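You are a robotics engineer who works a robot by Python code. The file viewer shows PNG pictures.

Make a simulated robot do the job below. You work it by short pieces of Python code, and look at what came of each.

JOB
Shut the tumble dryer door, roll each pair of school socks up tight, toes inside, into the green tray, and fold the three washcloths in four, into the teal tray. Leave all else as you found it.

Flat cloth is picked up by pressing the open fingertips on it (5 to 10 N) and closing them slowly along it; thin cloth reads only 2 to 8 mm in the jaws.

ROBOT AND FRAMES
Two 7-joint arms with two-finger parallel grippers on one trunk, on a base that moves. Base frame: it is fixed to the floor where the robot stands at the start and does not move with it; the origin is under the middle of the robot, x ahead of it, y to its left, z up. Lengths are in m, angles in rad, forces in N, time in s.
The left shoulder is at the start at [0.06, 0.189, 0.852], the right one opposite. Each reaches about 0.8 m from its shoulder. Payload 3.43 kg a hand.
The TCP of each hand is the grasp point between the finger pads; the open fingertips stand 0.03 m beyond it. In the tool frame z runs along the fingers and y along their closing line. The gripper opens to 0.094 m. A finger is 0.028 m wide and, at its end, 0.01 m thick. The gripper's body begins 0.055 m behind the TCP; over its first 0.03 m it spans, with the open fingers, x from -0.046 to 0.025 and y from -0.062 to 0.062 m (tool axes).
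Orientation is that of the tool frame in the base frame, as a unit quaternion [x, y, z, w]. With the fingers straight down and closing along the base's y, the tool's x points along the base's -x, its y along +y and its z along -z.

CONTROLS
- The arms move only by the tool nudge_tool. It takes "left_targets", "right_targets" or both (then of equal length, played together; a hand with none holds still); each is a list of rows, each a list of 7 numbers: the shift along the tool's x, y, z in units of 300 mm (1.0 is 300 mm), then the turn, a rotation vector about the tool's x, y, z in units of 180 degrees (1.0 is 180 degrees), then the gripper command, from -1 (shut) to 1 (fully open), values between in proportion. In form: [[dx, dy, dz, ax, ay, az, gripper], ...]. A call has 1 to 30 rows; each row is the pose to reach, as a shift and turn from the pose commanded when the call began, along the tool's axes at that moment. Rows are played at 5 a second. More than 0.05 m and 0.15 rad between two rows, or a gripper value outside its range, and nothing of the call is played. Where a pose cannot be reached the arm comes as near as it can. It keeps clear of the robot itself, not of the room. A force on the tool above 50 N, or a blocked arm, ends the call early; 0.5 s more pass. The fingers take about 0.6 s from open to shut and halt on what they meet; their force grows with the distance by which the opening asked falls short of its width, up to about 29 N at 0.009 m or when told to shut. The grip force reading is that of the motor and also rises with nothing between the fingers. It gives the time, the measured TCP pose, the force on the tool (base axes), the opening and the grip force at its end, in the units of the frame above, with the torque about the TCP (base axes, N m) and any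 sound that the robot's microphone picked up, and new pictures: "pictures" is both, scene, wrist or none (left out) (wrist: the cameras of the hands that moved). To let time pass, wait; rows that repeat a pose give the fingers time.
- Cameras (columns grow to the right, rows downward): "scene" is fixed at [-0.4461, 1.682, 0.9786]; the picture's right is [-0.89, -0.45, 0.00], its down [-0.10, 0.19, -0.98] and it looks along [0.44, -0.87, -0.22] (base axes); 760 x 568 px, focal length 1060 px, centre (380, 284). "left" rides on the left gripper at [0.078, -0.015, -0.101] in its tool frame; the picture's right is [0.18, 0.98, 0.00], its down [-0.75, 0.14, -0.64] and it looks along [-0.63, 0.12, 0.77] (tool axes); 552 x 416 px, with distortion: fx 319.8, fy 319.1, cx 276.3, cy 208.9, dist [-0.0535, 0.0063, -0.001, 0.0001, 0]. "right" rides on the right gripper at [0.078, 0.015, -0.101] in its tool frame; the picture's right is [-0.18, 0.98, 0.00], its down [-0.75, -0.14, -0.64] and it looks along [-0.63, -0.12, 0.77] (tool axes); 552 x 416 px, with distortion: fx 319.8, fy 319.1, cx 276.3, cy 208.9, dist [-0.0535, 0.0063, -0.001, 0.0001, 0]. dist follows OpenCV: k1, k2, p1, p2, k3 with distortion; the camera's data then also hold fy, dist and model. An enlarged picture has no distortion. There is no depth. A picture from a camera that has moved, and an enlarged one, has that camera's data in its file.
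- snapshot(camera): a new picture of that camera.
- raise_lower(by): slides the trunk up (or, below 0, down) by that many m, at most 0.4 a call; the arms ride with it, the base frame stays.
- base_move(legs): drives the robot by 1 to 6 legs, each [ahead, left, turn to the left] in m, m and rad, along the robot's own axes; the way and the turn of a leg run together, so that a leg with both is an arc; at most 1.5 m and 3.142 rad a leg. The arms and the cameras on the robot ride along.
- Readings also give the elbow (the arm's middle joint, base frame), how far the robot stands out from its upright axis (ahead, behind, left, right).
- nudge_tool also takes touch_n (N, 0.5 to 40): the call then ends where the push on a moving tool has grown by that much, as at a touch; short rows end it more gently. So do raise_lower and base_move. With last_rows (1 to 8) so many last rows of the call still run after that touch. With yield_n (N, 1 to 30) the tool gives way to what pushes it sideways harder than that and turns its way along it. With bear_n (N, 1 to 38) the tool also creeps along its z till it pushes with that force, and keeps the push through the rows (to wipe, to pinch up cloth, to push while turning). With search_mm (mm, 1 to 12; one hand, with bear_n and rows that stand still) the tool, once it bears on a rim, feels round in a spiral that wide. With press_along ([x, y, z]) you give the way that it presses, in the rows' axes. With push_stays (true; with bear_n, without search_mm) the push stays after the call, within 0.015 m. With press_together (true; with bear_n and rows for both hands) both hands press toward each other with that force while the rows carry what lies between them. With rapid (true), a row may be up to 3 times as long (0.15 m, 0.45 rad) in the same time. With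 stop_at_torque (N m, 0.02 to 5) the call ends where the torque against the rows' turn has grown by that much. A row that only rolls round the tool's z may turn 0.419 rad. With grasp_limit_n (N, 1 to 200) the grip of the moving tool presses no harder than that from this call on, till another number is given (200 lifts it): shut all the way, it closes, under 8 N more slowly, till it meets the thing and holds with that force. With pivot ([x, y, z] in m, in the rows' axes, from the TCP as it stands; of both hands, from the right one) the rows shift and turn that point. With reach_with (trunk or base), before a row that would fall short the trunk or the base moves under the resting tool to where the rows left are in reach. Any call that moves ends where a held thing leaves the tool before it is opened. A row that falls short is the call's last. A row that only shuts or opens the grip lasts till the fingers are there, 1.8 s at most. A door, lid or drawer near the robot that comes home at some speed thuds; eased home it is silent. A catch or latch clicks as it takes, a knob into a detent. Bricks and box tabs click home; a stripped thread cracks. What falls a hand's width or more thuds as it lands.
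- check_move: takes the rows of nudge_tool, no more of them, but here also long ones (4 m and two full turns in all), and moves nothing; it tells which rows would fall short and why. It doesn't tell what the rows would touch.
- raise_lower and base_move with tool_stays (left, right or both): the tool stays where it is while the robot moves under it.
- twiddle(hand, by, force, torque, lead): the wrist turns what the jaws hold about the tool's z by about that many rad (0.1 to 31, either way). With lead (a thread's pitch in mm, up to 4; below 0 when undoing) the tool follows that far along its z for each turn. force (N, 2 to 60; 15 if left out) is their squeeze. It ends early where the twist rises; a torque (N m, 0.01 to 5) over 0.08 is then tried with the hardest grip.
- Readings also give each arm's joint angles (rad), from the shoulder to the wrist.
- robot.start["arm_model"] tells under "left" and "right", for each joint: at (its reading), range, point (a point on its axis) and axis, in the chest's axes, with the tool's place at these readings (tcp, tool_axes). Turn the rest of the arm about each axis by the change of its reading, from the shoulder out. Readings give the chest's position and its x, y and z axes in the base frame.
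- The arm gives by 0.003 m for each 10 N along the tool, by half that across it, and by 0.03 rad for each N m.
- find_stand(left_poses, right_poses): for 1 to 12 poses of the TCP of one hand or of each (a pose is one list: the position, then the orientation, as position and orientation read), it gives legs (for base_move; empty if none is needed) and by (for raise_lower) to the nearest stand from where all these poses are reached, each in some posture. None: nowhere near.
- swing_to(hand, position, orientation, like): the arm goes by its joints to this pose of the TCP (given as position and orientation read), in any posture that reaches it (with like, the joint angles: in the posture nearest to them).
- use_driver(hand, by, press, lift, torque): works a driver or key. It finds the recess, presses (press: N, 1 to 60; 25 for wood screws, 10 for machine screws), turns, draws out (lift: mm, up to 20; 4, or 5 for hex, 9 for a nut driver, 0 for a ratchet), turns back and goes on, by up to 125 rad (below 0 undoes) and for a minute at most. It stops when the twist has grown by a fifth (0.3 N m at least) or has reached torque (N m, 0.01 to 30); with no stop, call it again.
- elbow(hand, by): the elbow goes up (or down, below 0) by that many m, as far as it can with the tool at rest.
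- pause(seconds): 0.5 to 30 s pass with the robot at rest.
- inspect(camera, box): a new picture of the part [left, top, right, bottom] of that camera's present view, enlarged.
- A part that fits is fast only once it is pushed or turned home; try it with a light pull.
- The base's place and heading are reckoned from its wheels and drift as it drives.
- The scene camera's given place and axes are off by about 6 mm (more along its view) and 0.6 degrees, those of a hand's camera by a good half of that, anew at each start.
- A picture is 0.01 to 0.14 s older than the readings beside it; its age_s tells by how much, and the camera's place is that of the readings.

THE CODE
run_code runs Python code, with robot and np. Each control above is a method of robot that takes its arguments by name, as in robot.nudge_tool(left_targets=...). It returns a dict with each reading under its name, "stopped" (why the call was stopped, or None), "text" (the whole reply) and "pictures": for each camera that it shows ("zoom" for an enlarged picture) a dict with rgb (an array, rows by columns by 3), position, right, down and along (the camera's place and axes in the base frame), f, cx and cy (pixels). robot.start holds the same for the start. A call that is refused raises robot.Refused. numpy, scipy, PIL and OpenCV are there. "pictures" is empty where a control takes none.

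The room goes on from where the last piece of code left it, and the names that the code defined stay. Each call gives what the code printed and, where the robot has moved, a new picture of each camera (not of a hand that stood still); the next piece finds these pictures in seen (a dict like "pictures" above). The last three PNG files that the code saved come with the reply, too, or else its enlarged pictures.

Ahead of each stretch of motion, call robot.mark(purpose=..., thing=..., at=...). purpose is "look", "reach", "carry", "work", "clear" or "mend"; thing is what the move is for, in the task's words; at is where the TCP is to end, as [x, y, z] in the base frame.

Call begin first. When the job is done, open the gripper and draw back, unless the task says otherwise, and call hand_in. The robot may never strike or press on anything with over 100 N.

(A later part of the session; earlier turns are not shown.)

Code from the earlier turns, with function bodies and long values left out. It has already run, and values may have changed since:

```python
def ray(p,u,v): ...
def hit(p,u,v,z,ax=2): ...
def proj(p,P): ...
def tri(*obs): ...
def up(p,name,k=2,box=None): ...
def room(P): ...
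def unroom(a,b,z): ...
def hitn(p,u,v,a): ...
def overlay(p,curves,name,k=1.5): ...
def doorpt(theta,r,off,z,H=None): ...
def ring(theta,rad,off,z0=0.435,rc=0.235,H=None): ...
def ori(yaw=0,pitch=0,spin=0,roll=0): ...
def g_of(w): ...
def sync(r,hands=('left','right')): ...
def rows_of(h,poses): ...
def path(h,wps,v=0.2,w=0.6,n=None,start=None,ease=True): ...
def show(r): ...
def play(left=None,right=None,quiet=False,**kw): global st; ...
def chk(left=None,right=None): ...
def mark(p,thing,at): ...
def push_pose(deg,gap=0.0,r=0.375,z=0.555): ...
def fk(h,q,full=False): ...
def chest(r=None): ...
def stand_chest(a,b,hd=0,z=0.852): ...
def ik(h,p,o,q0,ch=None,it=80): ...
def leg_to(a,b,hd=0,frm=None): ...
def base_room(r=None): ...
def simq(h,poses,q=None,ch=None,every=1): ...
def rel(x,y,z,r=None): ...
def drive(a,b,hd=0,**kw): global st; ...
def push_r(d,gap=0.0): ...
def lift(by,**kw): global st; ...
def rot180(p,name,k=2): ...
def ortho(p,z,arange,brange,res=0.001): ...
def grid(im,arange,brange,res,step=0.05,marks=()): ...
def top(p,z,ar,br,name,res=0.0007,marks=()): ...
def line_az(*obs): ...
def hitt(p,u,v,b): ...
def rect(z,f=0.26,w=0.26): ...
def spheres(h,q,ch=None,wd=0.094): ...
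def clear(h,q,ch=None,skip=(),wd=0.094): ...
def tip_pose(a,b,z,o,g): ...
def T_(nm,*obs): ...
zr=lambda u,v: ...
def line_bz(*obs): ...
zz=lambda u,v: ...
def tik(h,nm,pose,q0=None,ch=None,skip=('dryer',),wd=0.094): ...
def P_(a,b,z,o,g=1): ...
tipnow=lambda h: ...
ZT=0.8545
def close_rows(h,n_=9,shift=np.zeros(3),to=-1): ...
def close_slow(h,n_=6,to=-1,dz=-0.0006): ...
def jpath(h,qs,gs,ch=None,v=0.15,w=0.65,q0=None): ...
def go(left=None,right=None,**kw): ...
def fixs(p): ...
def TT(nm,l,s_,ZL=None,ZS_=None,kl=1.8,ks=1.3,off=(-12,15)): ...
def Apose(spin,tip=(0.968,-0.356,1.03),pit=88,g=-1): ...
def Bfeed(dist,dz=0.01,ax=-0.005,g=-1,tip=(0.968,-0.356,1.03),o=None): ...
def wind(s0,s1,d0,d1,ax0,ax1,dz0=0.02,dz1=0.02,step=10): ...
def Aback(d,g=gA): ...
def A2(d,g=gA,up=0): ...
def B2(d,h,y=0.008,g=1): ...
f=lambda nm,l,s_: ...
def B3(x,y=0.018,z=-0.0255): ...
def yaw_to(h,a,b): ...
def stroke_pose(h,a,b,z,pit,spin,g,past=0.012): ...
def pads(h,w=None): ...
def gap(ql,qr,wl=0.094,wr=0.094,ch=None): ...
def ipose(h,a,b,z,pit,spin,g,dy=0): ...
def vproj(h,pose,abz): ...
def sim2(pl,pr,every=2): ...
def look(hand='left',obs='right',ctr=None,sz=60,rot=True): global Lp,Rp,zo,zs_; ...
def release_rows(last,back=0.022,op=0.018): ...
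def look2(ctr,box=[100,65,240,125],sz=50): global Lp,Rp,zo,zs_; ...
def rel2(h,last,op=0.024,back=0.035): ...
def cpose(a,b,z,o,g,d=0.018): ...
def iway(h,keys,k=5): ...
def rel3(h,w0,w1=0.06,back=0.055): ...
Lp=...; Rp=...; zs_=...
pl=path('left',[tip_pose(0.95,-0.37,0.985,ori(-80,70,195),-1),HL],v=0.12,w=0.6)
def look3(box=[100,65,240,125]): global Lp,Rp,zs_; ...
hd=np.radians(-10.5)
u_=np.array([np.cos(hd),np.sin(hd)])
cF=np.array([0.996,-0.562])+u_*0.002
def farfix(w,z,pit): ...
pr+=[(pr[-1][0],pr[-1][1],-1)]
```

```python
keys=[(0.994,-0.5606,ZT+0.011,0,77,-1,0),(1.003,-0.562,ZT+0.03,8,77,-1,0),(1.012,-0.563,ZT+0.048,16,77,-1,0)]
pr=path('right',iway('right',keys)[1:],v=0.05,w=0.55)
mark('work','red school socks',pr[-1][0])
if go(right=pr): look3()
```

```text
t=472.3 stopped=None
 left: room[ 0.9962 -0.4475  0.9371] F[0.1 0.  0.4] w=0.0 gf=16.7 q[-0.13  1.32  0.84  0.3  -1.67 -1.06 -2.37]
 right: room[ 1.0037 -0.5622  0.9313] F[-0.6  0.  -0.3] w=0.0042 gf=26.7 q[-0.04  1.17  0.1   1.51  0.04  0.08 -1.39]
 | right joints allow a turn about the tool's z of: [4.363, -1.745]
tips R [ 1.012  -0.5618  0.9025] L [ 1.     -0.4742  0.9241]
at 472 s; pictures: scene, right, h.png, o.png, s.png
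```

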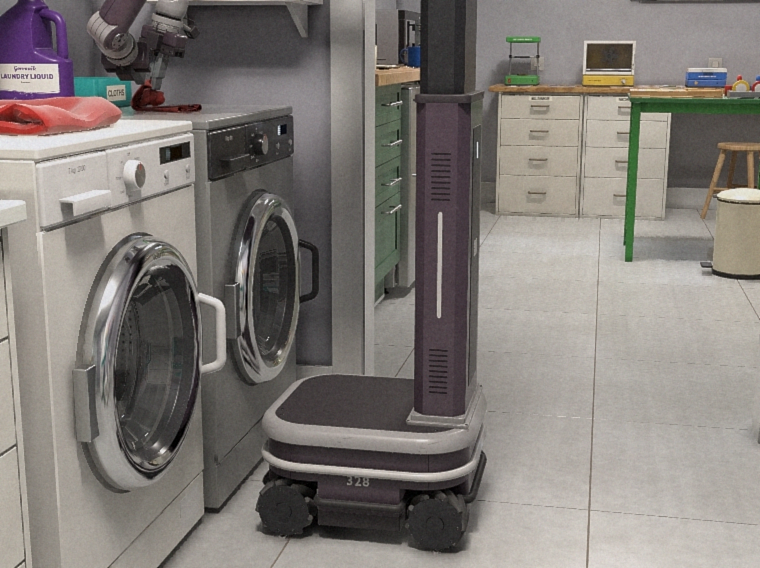

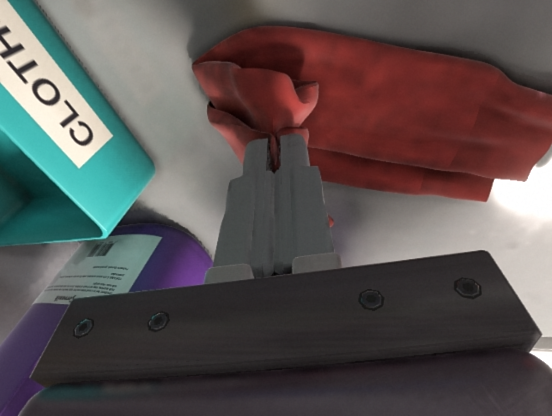

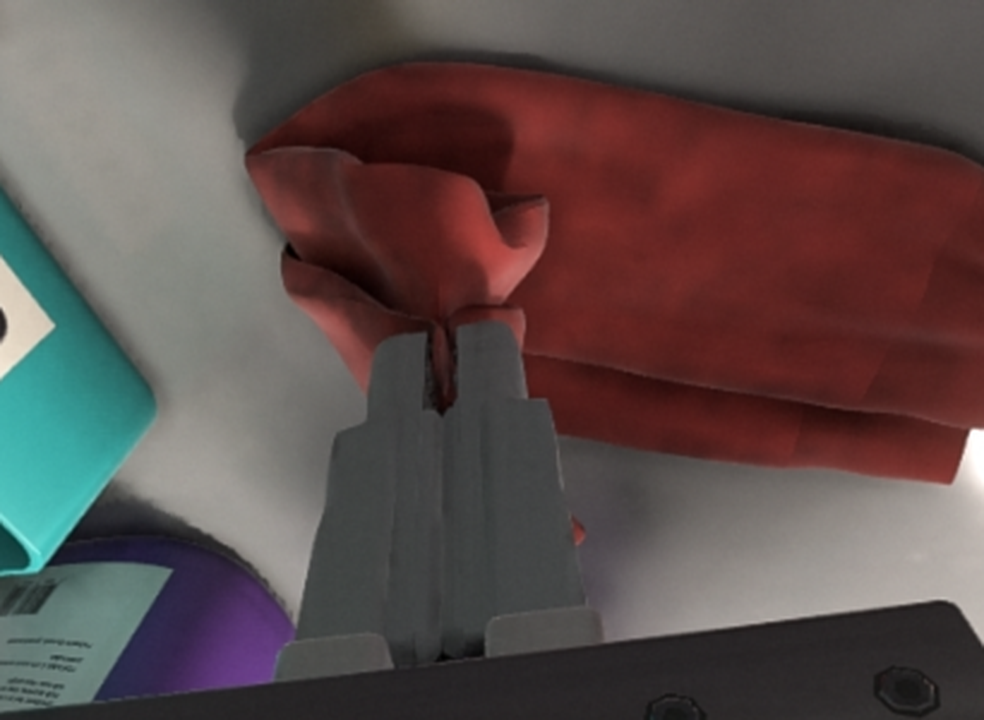

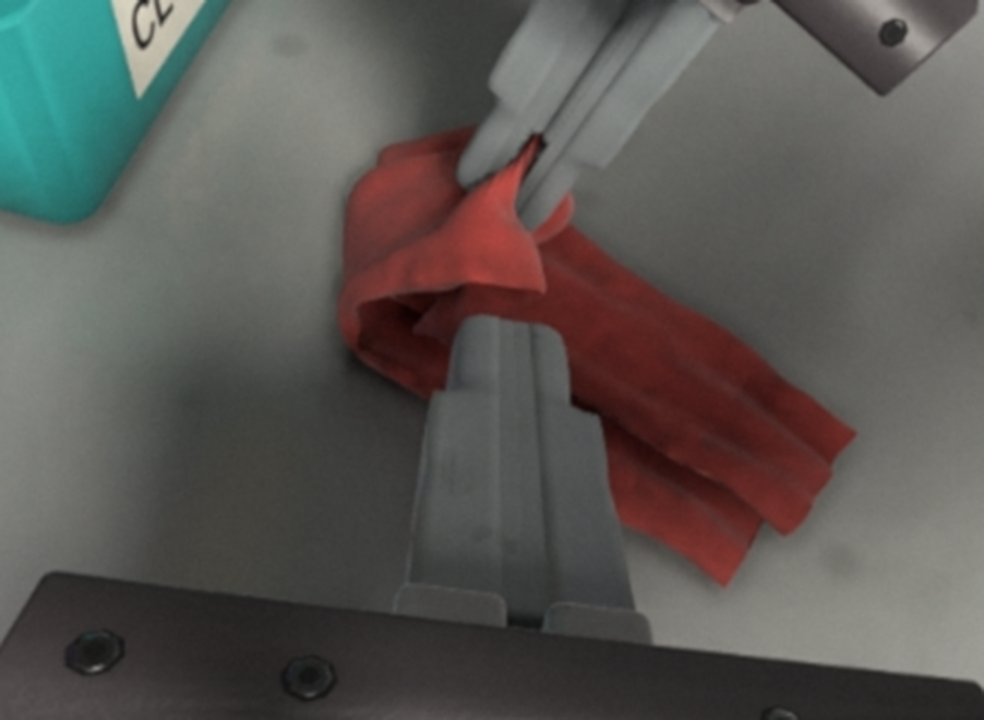

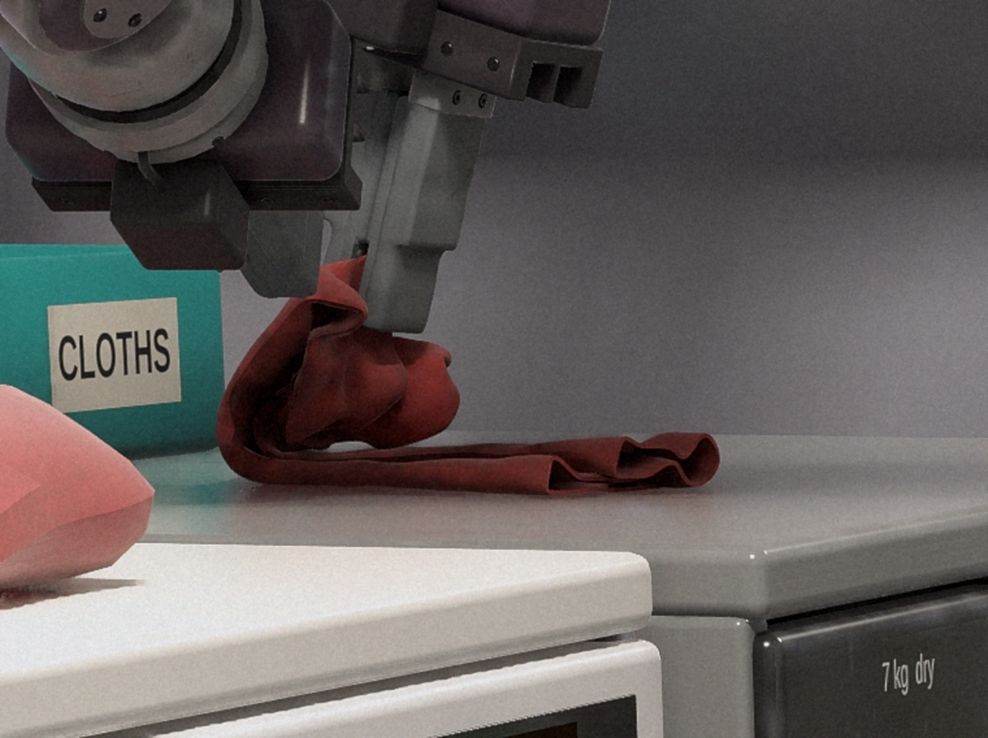

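```python
keys=[(1.012,-0.562,ZT+0.048,16,77,-1,0),(1.017,-0.563,ZT+0.039,24,77,-1,0),(1.008,-0.562,ZT+0.033,42,82,-1,-3),(0.988,-0.559,ZT+0.028,57,90,-1,-10)]
pr=path('right',iway('right',keys)[1:],v=0.04,w=0.5)
sim2(None,pr,2)
if go(right=pr): look3()
```

```text
0 [-0.13  1.32  0.84  0.3  -1.67 -1.06 -2.37] 0 [-0.04  1.18  0.11  1.5   0.01  0.03 -1.36] 0.0 (0.048, 'fing', 'body') {} {}
2 [-0.13  1.32  0.84  0.3  -1.67 -1.06 -2.37] 0 [-0.04  1.17  0.18  1.58  0.01 -0.24 -1.35] 0.0 (0.04, 'fing', 'body') {} {}
4 [-0.13  1.32  0.84  0.3  -1.67 -1.06 -2.37] 0 [-0.06  1.17  0.27  1.65  0.06 -0.62 -1.41] 0.0 (0.039, 'fing', 'body') {} {}
6 [-0.13  1.32  0.84  0.3  -1.67 -1.06 -2.37] 0 [-0.1   1.22  0.35  1.66  0.14 -0.95 -1.47] 0.0 (0.039, 'fing', 'body') {} {}
8 [-0.13  1.32  0.84  0.3  -1.67 -1.06 -2.37] 0 [-0.15  1.27  0.39  1.65  0.23 -1.13 -1.5 ] 0.0 (0.036, 'fing', 'body') {} {}
9 [-0.13  1.32  0.84  0.3  -1.67 -1.06 -2.37] 0 [-0.17  1.29  0.4   1.64  0.27 -1.18 -1.51] 0.0 (0.036, 'fing', 'body') {} {}
t=474.7 stopped=None
 left: room[ 0.9961 -0.4474  0.9372] F[ 0.  -0.1  0.3] w=0.0 gf=16.7 q[-0.13  1.32  0.84  0.3  -1.67 -1.06 -2.36]
 right: room[ 0.9623 -0.5549  0.8985] F[-2.  -0.5 -0.7] w=0.0039 gf=26.4 q[-0.17  1.27  0.44  1.62  0.27 -1.18 -1.51]
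 | right joints allow a turn about the tool's z of: [4.538, -1.396]
tips R [ 0.9873 -0.558   0.8821] L [ 0.9999 -0.4741  0.9242]
at 475 s; pictures: scene, right, h.png, o.png, s.png
```

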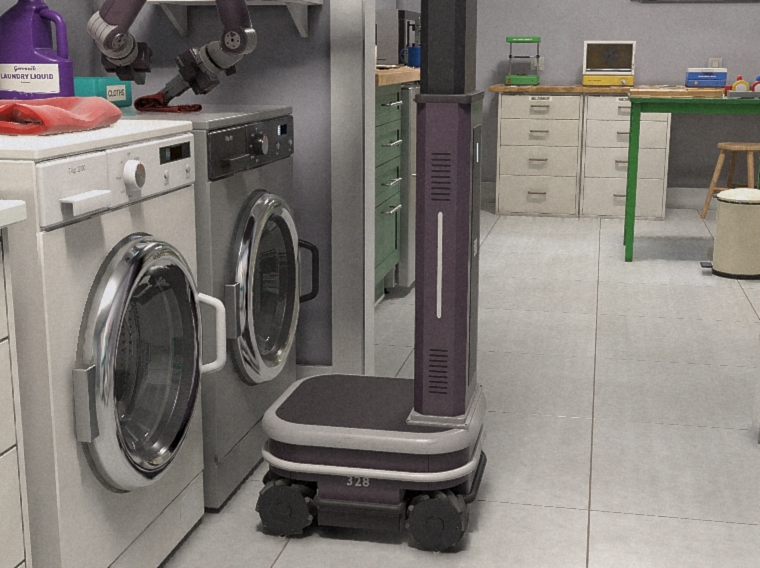

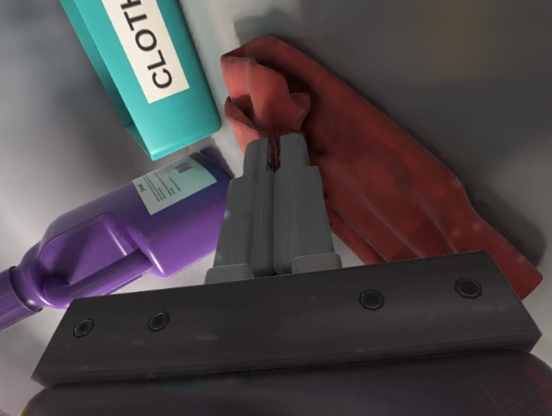

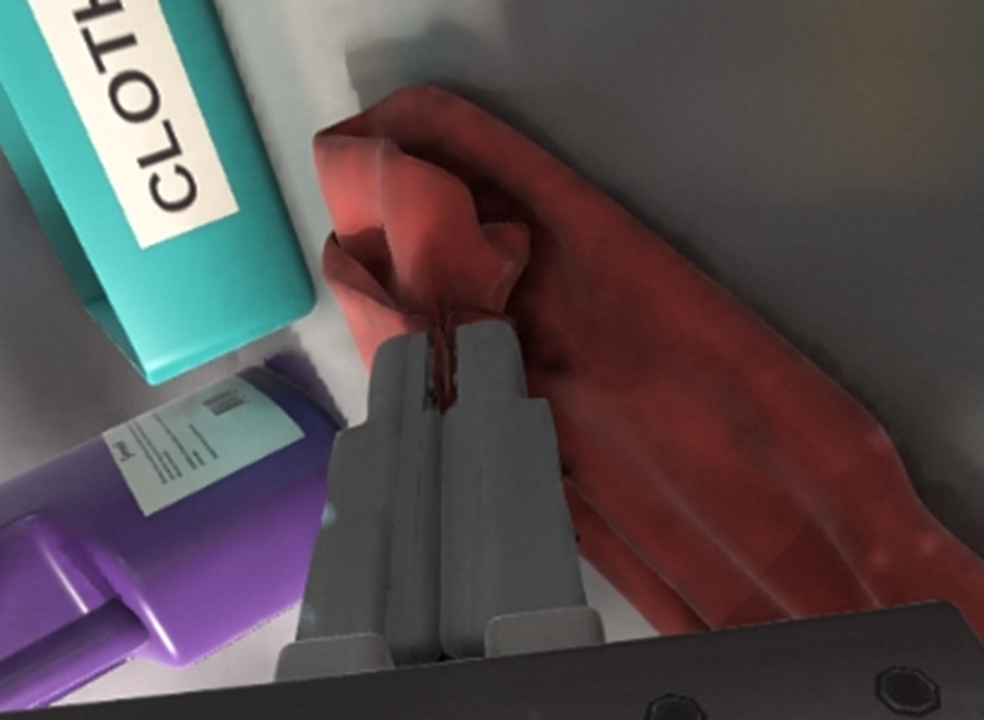

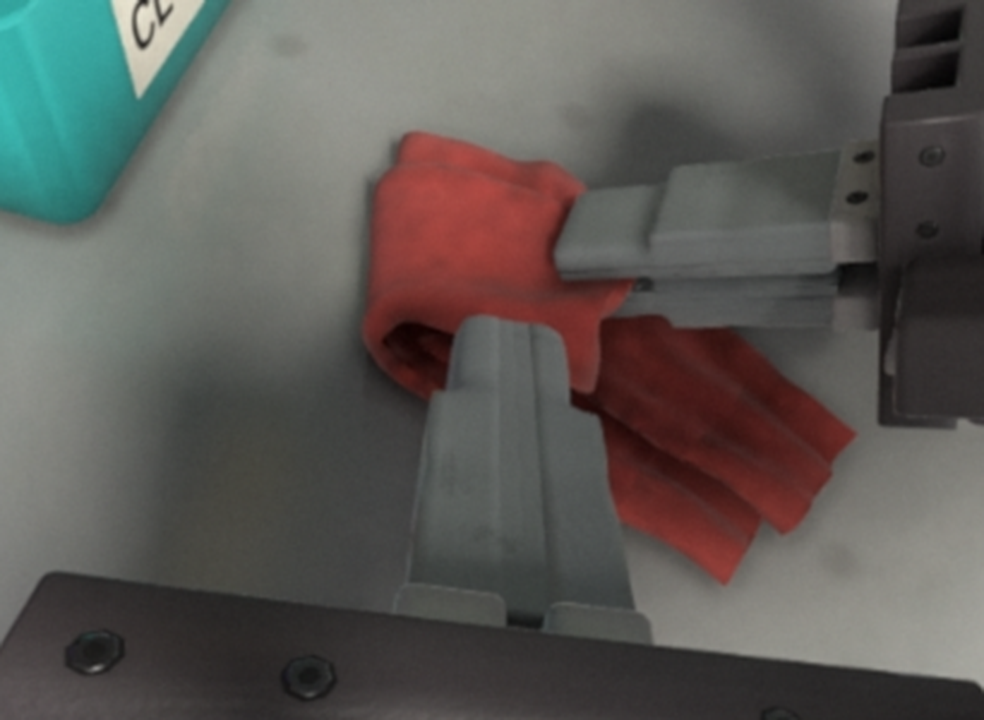

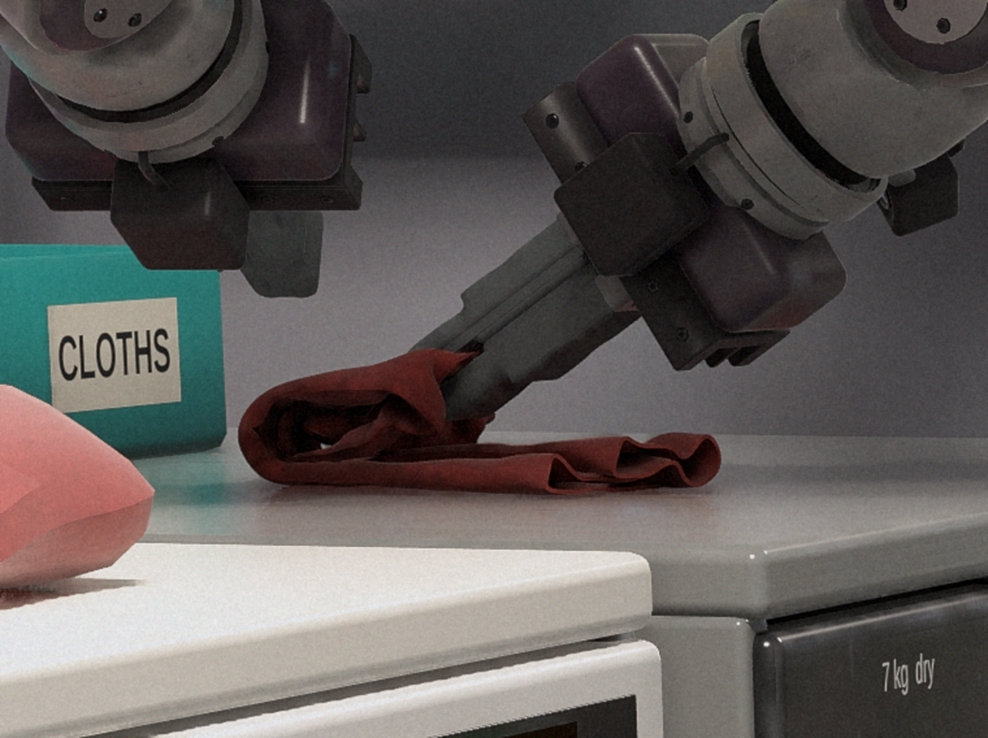

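```python
keys=[(0.987,-0.558,ZT+0.028,57,90,-1,-10),(1.02,-0.57,0.96,38,88,-1,-2),(1.05,-0.58,1.06,24,88,-1,0),(1.045,-0.58,1.09,20,86,-1,0),(0.99,-0.578,1.06,16,84,-1,0),(0.925,-0.572,0.98,6,78,-1,0),(0.872,-0.562,0.915,-8,72,-1,0)]
W=iway('right',keys)[1:]
pr=path('right',W,v=0.12,w=0.55)
sim2(None,pr,2)
mark('mend','red school socks',W[-1][0])
if go(right=pr): look3(box=[100,55,260,130])
```

```text
0 [-0.13  1.32  0.84  0.3  -1.67 -1.06 -2.36] 0 [-0.14  1.21  0.42  1.67  0.21 -1.08 -1.52] 0.0 (0.039, 'fing', 'body') {} {}
2 [-0.13  1.32  0.84  0.3  -1.67 -1.06 -2.36] 0 [-0.08  1.09  0.36  1.74  0.13 -0.86 -1.54] 0.0 (0.05, 'fing', 'body') {} {}
4 [-0.13  1.32  0.84  0.3  -1.67 -1.06 -2.36] 0 [-0.05  0.99  0.29  1.77  0.07 -0.6  -1.55] 0.0 (0.068, 'fing', 'body') {} {}
6 [-0.13  1.32  0.84  0.3  -1.67 -1.06 -2.36] 0 [-0.02  0.9   0.2   1.76  0.05 -0.31 -1.56] 0.0 (0.094, 'fing', 'fing') {} {}
8 [-0.13  1.32  0.84  0.3  -1.67 -1.06 -2.36] 0 [-0.01  0.9   0.02  1.76  0.16 -0.02 -1.69] 0.0 (0.125, 'fing', 'fing') {} {}
10 [-0.13  1.32  0.84  0.3  -1.67 -1.06 -2.36] 0 [-0.    0.86 -0.1   1.7   0.    0.3  -1.52] 0.0 (0.151, 'cam', 'body') {} {'rail': (0.027, 'fing')}
12 [-0.13  1.32  0.84  0.3  -1.67 -1.06 -2.36] 0 [-0.01  0.8  -0.07  1.81  0.    0.3  -1.48] 0.0 (0.155, 'fing', 'fing') {} {}
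14 [-0.13  1.32  0.84  0.3  -1.67 -1.06 -2.36] 0 [-0.01  0.81 -0.02  1.89  0.    0.23 -1.44] 0.0 (0.133, 'fing', 'fing') {} {}
16 [-0.13  1.32  0.84  0.3  -1.67 -1.06 -2.36] 0 [-0.02  0.87  0.01  1.9  -0.    0.21 -1.39] 0.0 (0.116, 'fing', 'fing') {} {}
18 [-0.13  1.32  0.84  0.3  -1.67 -1.06 -2.36] 0 [-0.03  0.93  0.03  1.88 -0.    0.23 -1.34] 0.0 (0.108, 'fing', 'fing') {} {}
20 [-0.13  1.32  0.84  0.3  -1.67 -1.06 -2.36] 0 [-0.04  1.01  0.04  1.84 -0.    0.29 -1.3 ] 0.0 (0.094, 'fing', 'fing') {} {}
22 [-0.13  1.32  0.84  0.3  -1.67 -1.06 -2.36] 0 [-0.06  1.09  0.04  1.77 -0.    0.37 -1.26] 0.0 (0.078, 'fing', 'body') {} {}
t=479.8 stopped=None
 left: room[ 0.9963 -0.4475  0.937 ] F[ 0.2 -0.2  0.3] w=0.0 gf=16.3 q[-0.13  1.32  0.84  0.3  -1.67 -1.06 -2.37]
 right: room[ 0.8759 -0.5608  0.9441] F[-0.3 -0.1  1.3] w=0.0039 gf=26.0 q[-0.06  1.    0.21  1.68  0.01  0.38 -1.27]
 | right joints allow a turn about the tool's z of: [4.189, -1.745]
tips R [ 0.8718 -0.561   0.9144] L [ 1.0001 -0.4742  0.9239]
at 480 s; pictures: scene, right, h.png, o.png, s.png
```

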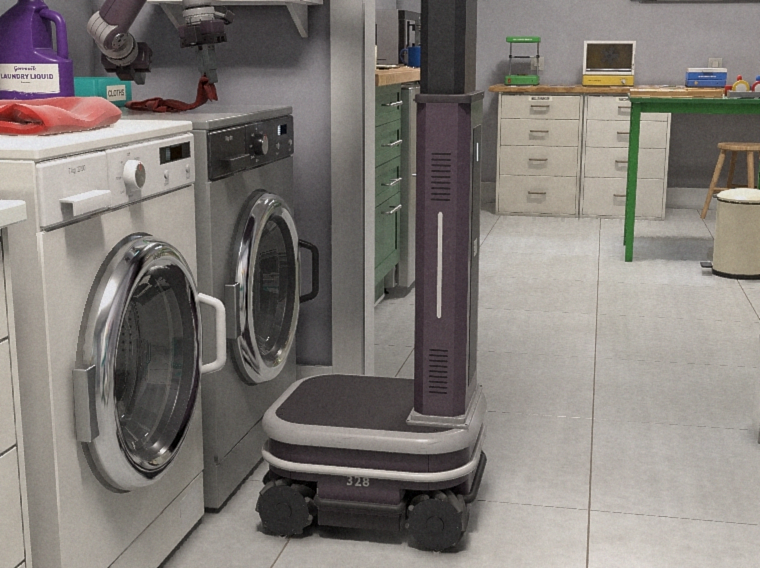

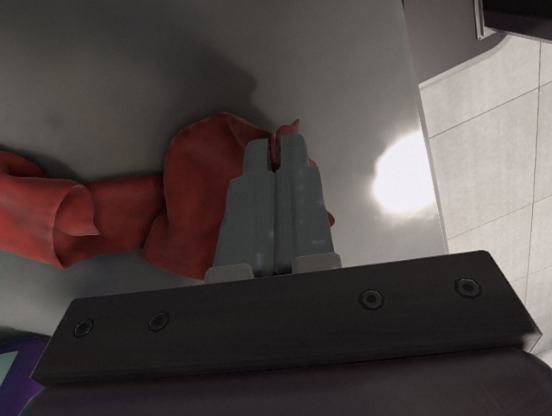

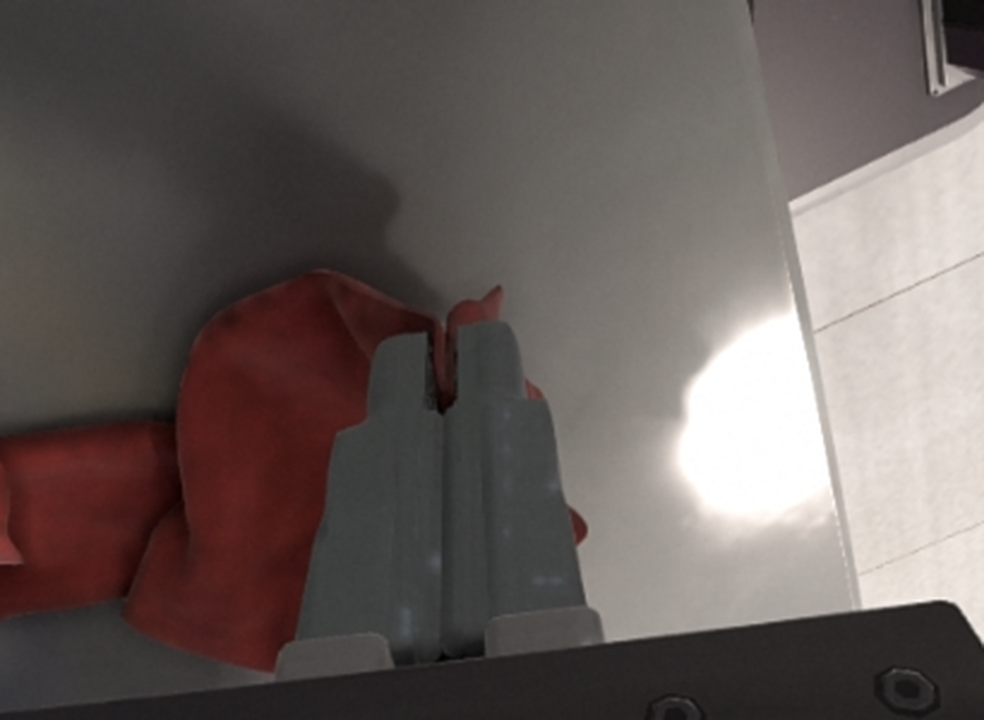

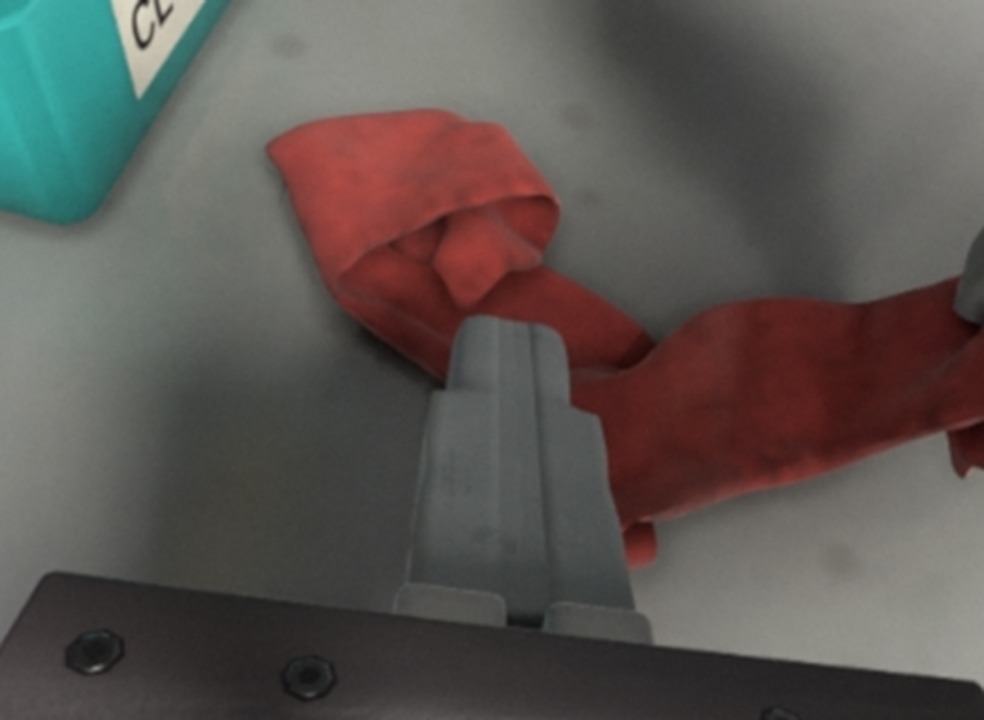

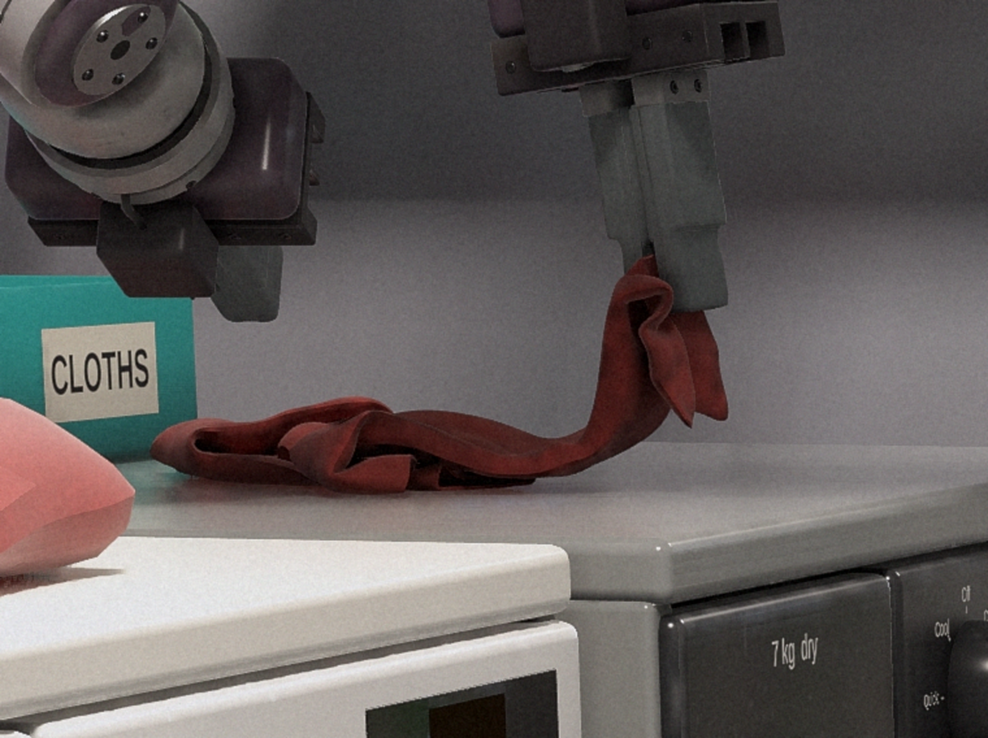

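```python
keys=[(0.872,-0.562,0.915,-8,72,-1,0),(0.858,-0.56,ZT+0.042,-18,72,-1,0),(0.866,-0.561,ZT+0.025,-20,72,-1,0),(0.878,-0.563,ZT+0.013,-10,72,-1,0)]
pr=path('right',iway('right',keys)[1:],v=0.06,w=0.55)
pr+=[ipose('right',0.876,-0.563,ZT+0.013,-6,72,g_of(0.025)),ipose('right',0.875,-0.563,ZT+0.015,-3,72,g_of(0.05)),ipose('right',0.875,-0.563,ZT+0.02,-2,72,g_of(0.06))]
keys=[(0.875,-0.563,ZT+0.02,-2,72,g_of(0.06),0),(0.885,-0.565,ZT+0.06,0,74,g_of(0.06),0),(0.95,-0.578,ZT+0.075,0,80,g_of(0.055),0)]
pr+=path('right',iway('right',keys)[1:],v=0.1,w=0.55,start=pr[-1])
sim2(None,pr,3)
if go(right=pr):
    look3(box=[100,55,260,130]);up(Rp,'h.png',1.8)
    top(Rp,0.865,(0.78,1.12),(-0.68,-0.44),'t.png',res=0.0004)
```

```text
0 [-0.13  1.32  0.84  0.3  -1.67 -1.06 -2.37] 0 [-0.06  1.05  0.19  1.63 -0.    0.47 -1.26] 0.0 (0.071, 'fing', 'body') {} {}
3 [-0.13  1.32  0.84  0.3  -1.67 -1.06 -2.37] 0 [-0.06  1.22  0.14  1.44 -0.    0.68 -1.26] 0.0 (0.053, 'fing', 'body') {} {}
6 [-0.13  1.32  0.84  0.3  -1.67 -1.06 -2.37] 0 [-0.05  1.18  0.19  1.52 -0.    0.42 -1.26] 0.0 (0.056, 'fing', 'body') {} {}
9 [-0.13  1.32  0.84  0.3  -1.67 -1.06 -2.37] 0 [-0.05  1.07  0.26  1.66 -0.    0.18 -1.25] 0.0 (0.062, 'fing', 'body') {} {}
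12 [-0.13  1.32  0.84  0.3  -1.67 -1.06 -2.37] 0 [-0.05  0.96  0.25  1.74 -0.    0.2  -1.29] 0.0 (0.087, 'fing', 'body') {} {}
15 [-0.13  1.32  0.84  0.3  -1.67 -1.06 -2.37] 0 [-0.02  1.03  0.16  1.57 -0.    0.38 -1.38] 0.0 (0.094, 'fing', 'fing') {} {}
16 [-0.13  1.32  0.84  0.3  -1.67 -1.06 -2.37] 0 [-0.01  1.06  0.14  1.53 -0.    0.42 -1.4 ] 0.0 (0.092, 'fing', 'fing') {} {}
t=484.1 stopped=None
 left: room[ 0.9961 -0.4476  0.9371] F[0.1 0.  0.3] w=0.0 gf=16.5 q[-0.13  1.32  0.84  0.3  -1.67 -1.06 -2.37]
 right: room[ 0.9496 -0.5771  0.9592] F[ 0.1 -0.2  0.7] w=0.0537 gf=0.1 q[-0.01  1.04  0.17  1.52  0.01  0.41 -1.4 ]
 | right joints allow a turn about the tool's z of: [4.363, -1.571]
tips R [ 0.9497 -0.577   0.9292] L [ 0.9999 -0.4743  0.9241]
at 484 s; pictures: scene, right, s.png, h.png, t.png
```

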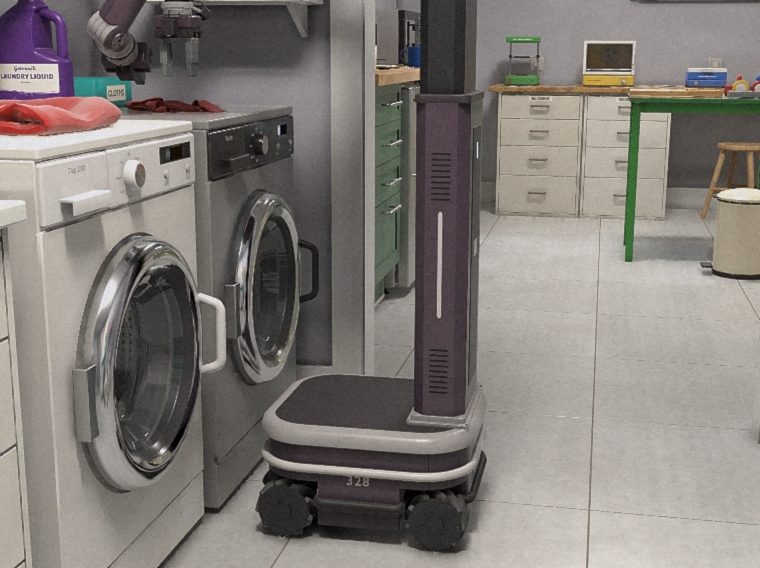

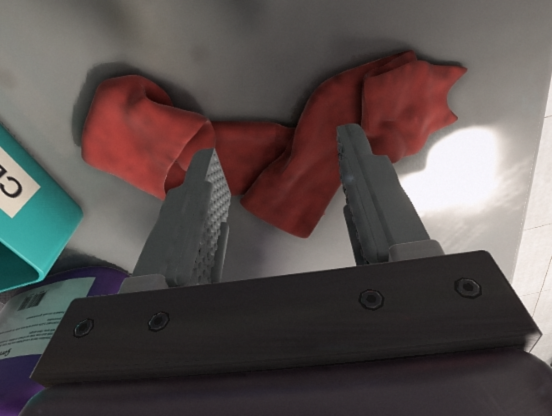

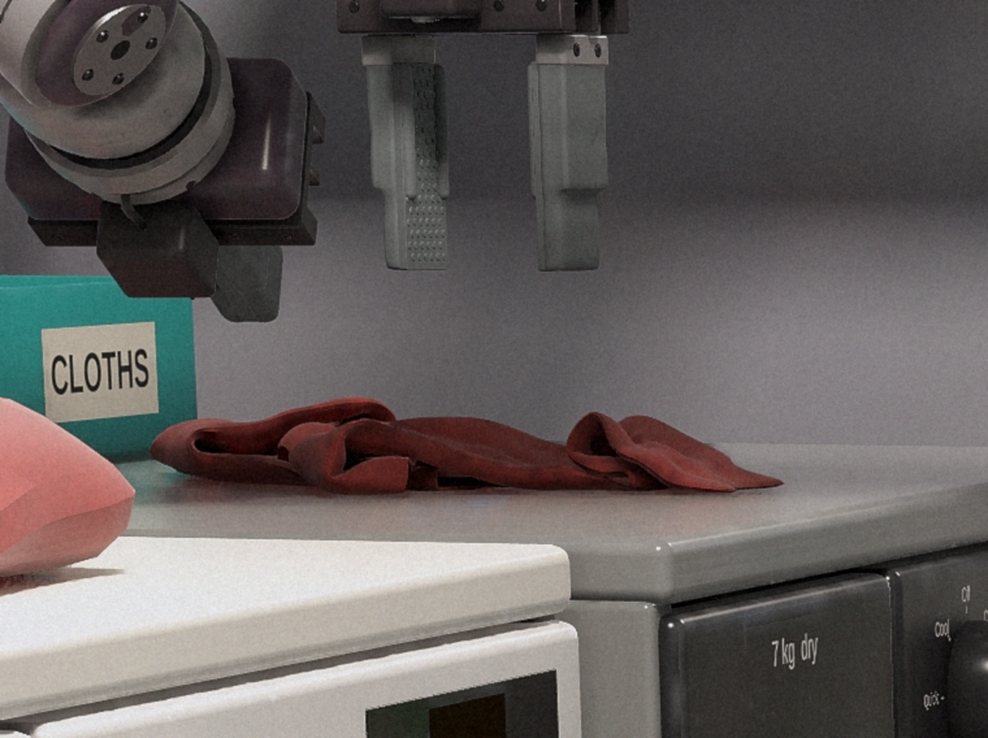

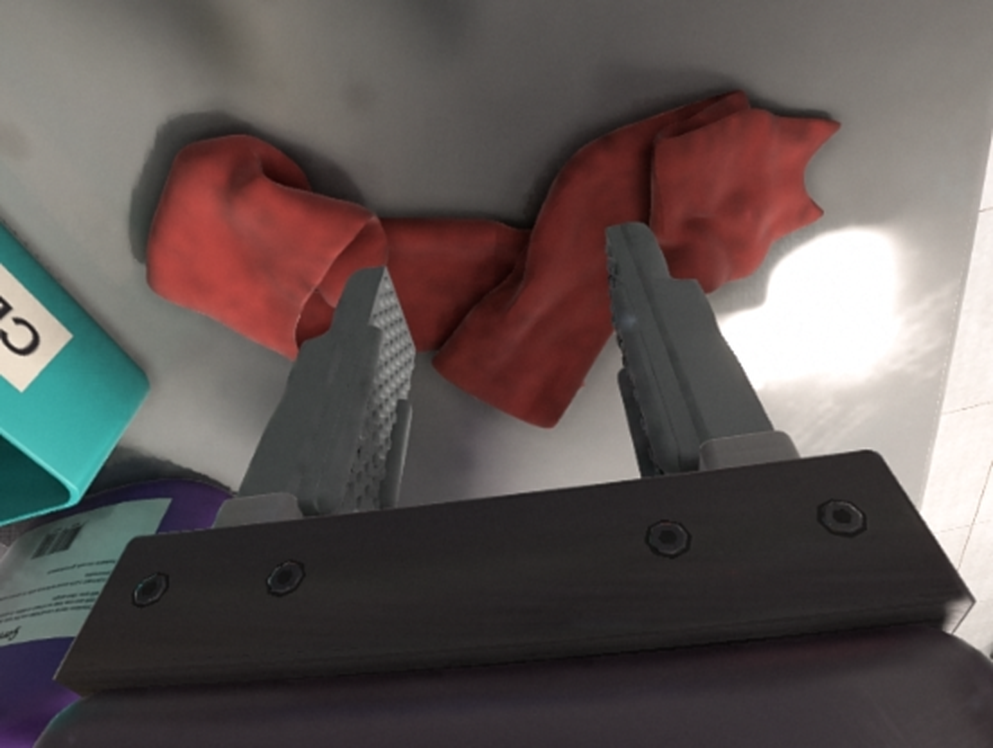

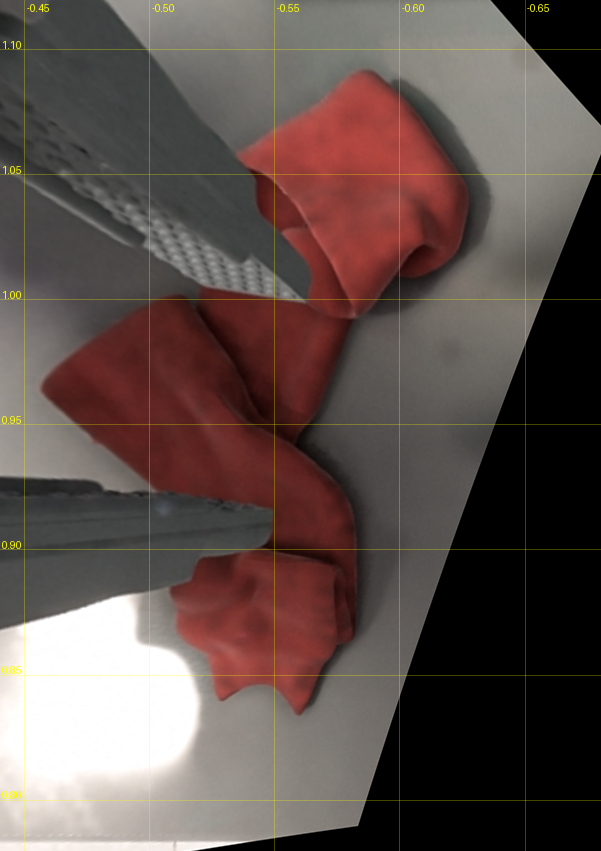

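```python
def crease(h,cF,hdg,w0,z0,static='far',pit=0,steps=4,z1=None,approach=0.025):
    """rows: come down with opening w0, then sweep one finger to the other. cF: inner face of the finger that stays"""
    u=np.array([np.cos(np.radians(hdg)),np.sin(np.radians(hdg))])*(1 if static=='far' else -1);cF=np.array(cF)
    sp=90+hdg-yaw_to(h,*cF);z1=z0 if z1 is None else z1
    f=lambda w,z:ipose(h,*(cF-u*w/2),z,pit,sp,g_of(w))
    pr=path(h,[f(w0,z0+approach),f(w0,z0)],v=0.08)
    for i,w in enumerate(np.linspace(w0,0.007,steps+1)[1:]): pr.append(f(w,z0+(z1-z0)*(i+1)/steps))
    pr.append((pr[-1][0],pr[-1][1],-1))
    return pr,sp
pr,sp=crease('right',(1.017,-0.595),32,0.04,ZT+0.008)
sim2(None,pr,4)
mark('mend','red school socks',pr[-1][0])
if go(right=pr):
    tp=tipnow('right')
    keys=[(tp[0],tp[1],tp[2],0,sp,-1,0),(0.995,-0.605,ZT+0.05,0,sp,-1,0),(0.945,-0.625,ZT+0.066,-10,116,-1,0),(0.895,-0.638,ZT+0.055,-26,110,-1,0)]
    pr=path('right',iway('right',keys)[1:],v=0.09,w=0.55);sim2(None,pr,3)
    if go(right=pr):
        look3(box=[100,55,260,130]);up(Rp,'h.png',1.8)
```

```text
0 [-0.13  1.32  0.84  0.3  -1.67 -1.06 -2.37] 0 [ 0.    1.07  0.15  1.47 -0.    0.45 -1.48] 0.0 (0.097, 'fing', 'fing') {} {}
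4 [-0.13  1.32  0.84  0.3  -1.67 -1.06 -2.37] 0 [ 0.04  1.24  0.08  1.25 -0.    0.56 -1.96] 0.0 (0.104, 'fing', 'body') {} {}
8 [-0.13  1.32  0.84  0.3  -1.67 -1.06 -2.37] 0 [ 0.05  1.38  0.07  1.13 -0.    0.56 -2.15] 0.0 (0.086, 'fing', 'body') {} {}
12 [-0.13  1.32  0.84  0.3  -1.67 -1.06 -2.37] 0 [ 0.03  1.43  0.03  1.05 -0.    0.62 -2.15] 0.0 (0.075, 'fing', 'body') {} {}
13 [-0.13  1.32  0.84  0.3  -1.67 -1.06 -2.37] 0 [ 0.03  1.43  0.03  1.05 -0.    0.62 -2.15] 0.0 (0.075, 'fing', 'body') {} {}
t=492.2 stopped=None
 left: room[ 0.9962 -0.4477  0.937 ] F[ 0.1 -0.1  0.3] w=0.0 gf=16.8 q[-0.13  1.32  0.84  0.3  -1.67 -1.06 -2.37]
 right: room[ 1.0139 -0.5961  0.8919] F[-0.3 -0.3  0.8] w=0.0 gf=14.5 q[ 0.03  1.42  0.05  1.05  0.01  0.62 -2.15]
 | right joints allow a turn about the tool's z of: [5.061, -0.873]
0 [-0.13  1.32  0.84  0.3  -1.67 -1.06 -2.37] 0 [ 0.03  1.38  0.06  1.08 -0.    0.62 -2.15] 0.0 (0.078, 'fing', 'body') {} {}
3 [-0.13  1.32  0.84  0.3  -1.67 -1.06 -2.37] 0 [ 0.05  1.21  0.11  1.28 -0.    0.56 -2.14] 0.0 (0.109, 'fing', 'body') {} {}
6 [-0.13  1.32  0.84  0.3  -1.67 -1.06 -2.37] 0 [ 0.11  1.2   0.1   1.3  -0.    0.78 -1.99] 0.0 (0.123, 'fing', 'body') {} {'shelf': (0.041, 'cam')}
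9 [-0.13  1.32  0.84  0.3  -1.67 -1.06 -2.37] 0 [ 0.14  1.43 -0.21  1.4  -0.    0.96 -1.92] 0.007 (0.122, 'fing', 'body') {} {}
NOT PLAYED: right hand would fall short: row 10 (row 10: joint 6 at its end (1 is at the shoulder); short by 0.007 m and 0.052 rad; no clear posture reaches the last pose from here; it does with the base 0.1 m ahead and 0.0 to the left; it does with the tool turned by [0.105, -0.227, -0.035] rad about the base axes; with reach_with the robot looks for a place from which the rows are in reach)
at 492 s; pictures: scene, right
```

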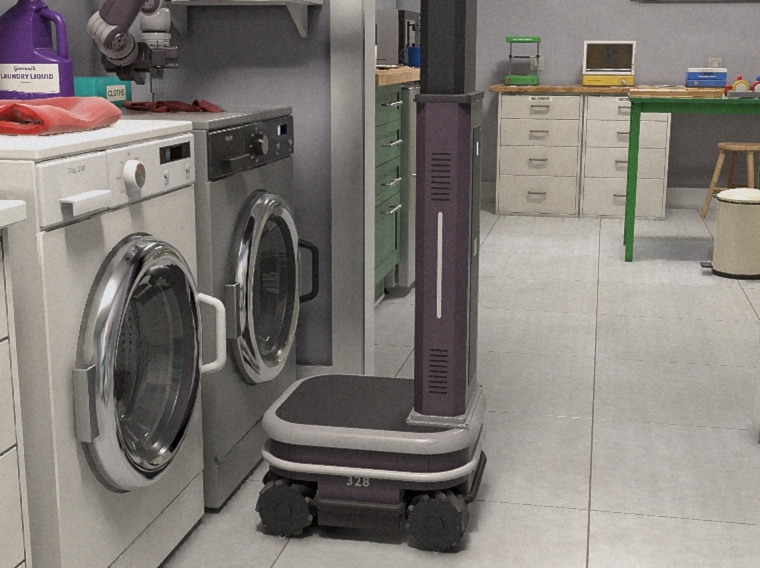

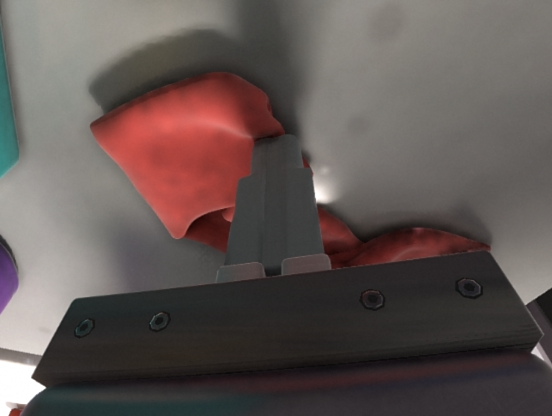

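```python
u_=np.array([np.cos(np.radians(32)),np.sin(np.radians(32))]);cF=np.array([1.017,-0.595])
pr=[ipose('right',*(cF-u_*0.008),ZT+0.011,0,sp,g_of(0.02)),ipose('right',*(cF-u_*0.014),ZT+0.018,0,sp,g_of(0.04)),ipose('right',*(cF-u_*0.012),ZT+0.024,0,sp,g_of(0.048)),ipose('right',*(cF-u_*0.012),ZT+0.024,0,sp,g_of(0.048))]
if go(right=pr):
    look3(box=[100,55,260,130])
    top(Rp,0.872,(0.93,1.12),(-0.68,-0.5),'t.png',res=0.0003)
```

```text
t=493.1 stopped=None
 left: room[ 0.9962 -0.4477  0.9371] F[0.1 0.  0.3] w=0.0 gf=15.9 q[-0.13  1.32  0.84  0.3  -1.67 -1.06 -2.37]
 right: room[ 1.007  -0.6002  0.9081] F[ 0.3 -0.2  0.2] w=0.0483 gf=0.1 q[ 0.04  1.34  0.08  1.13  0.01  0.59 -2.16]
 | right joints allow a turn about the tool's z of: [5.061, -0.873]
tips R [ 1.007  -0.6     0.8781] L [ 1.     -0.4744  0.9241]
at 493 s; pictures: scene, right, o.png, s.png, t.png
```

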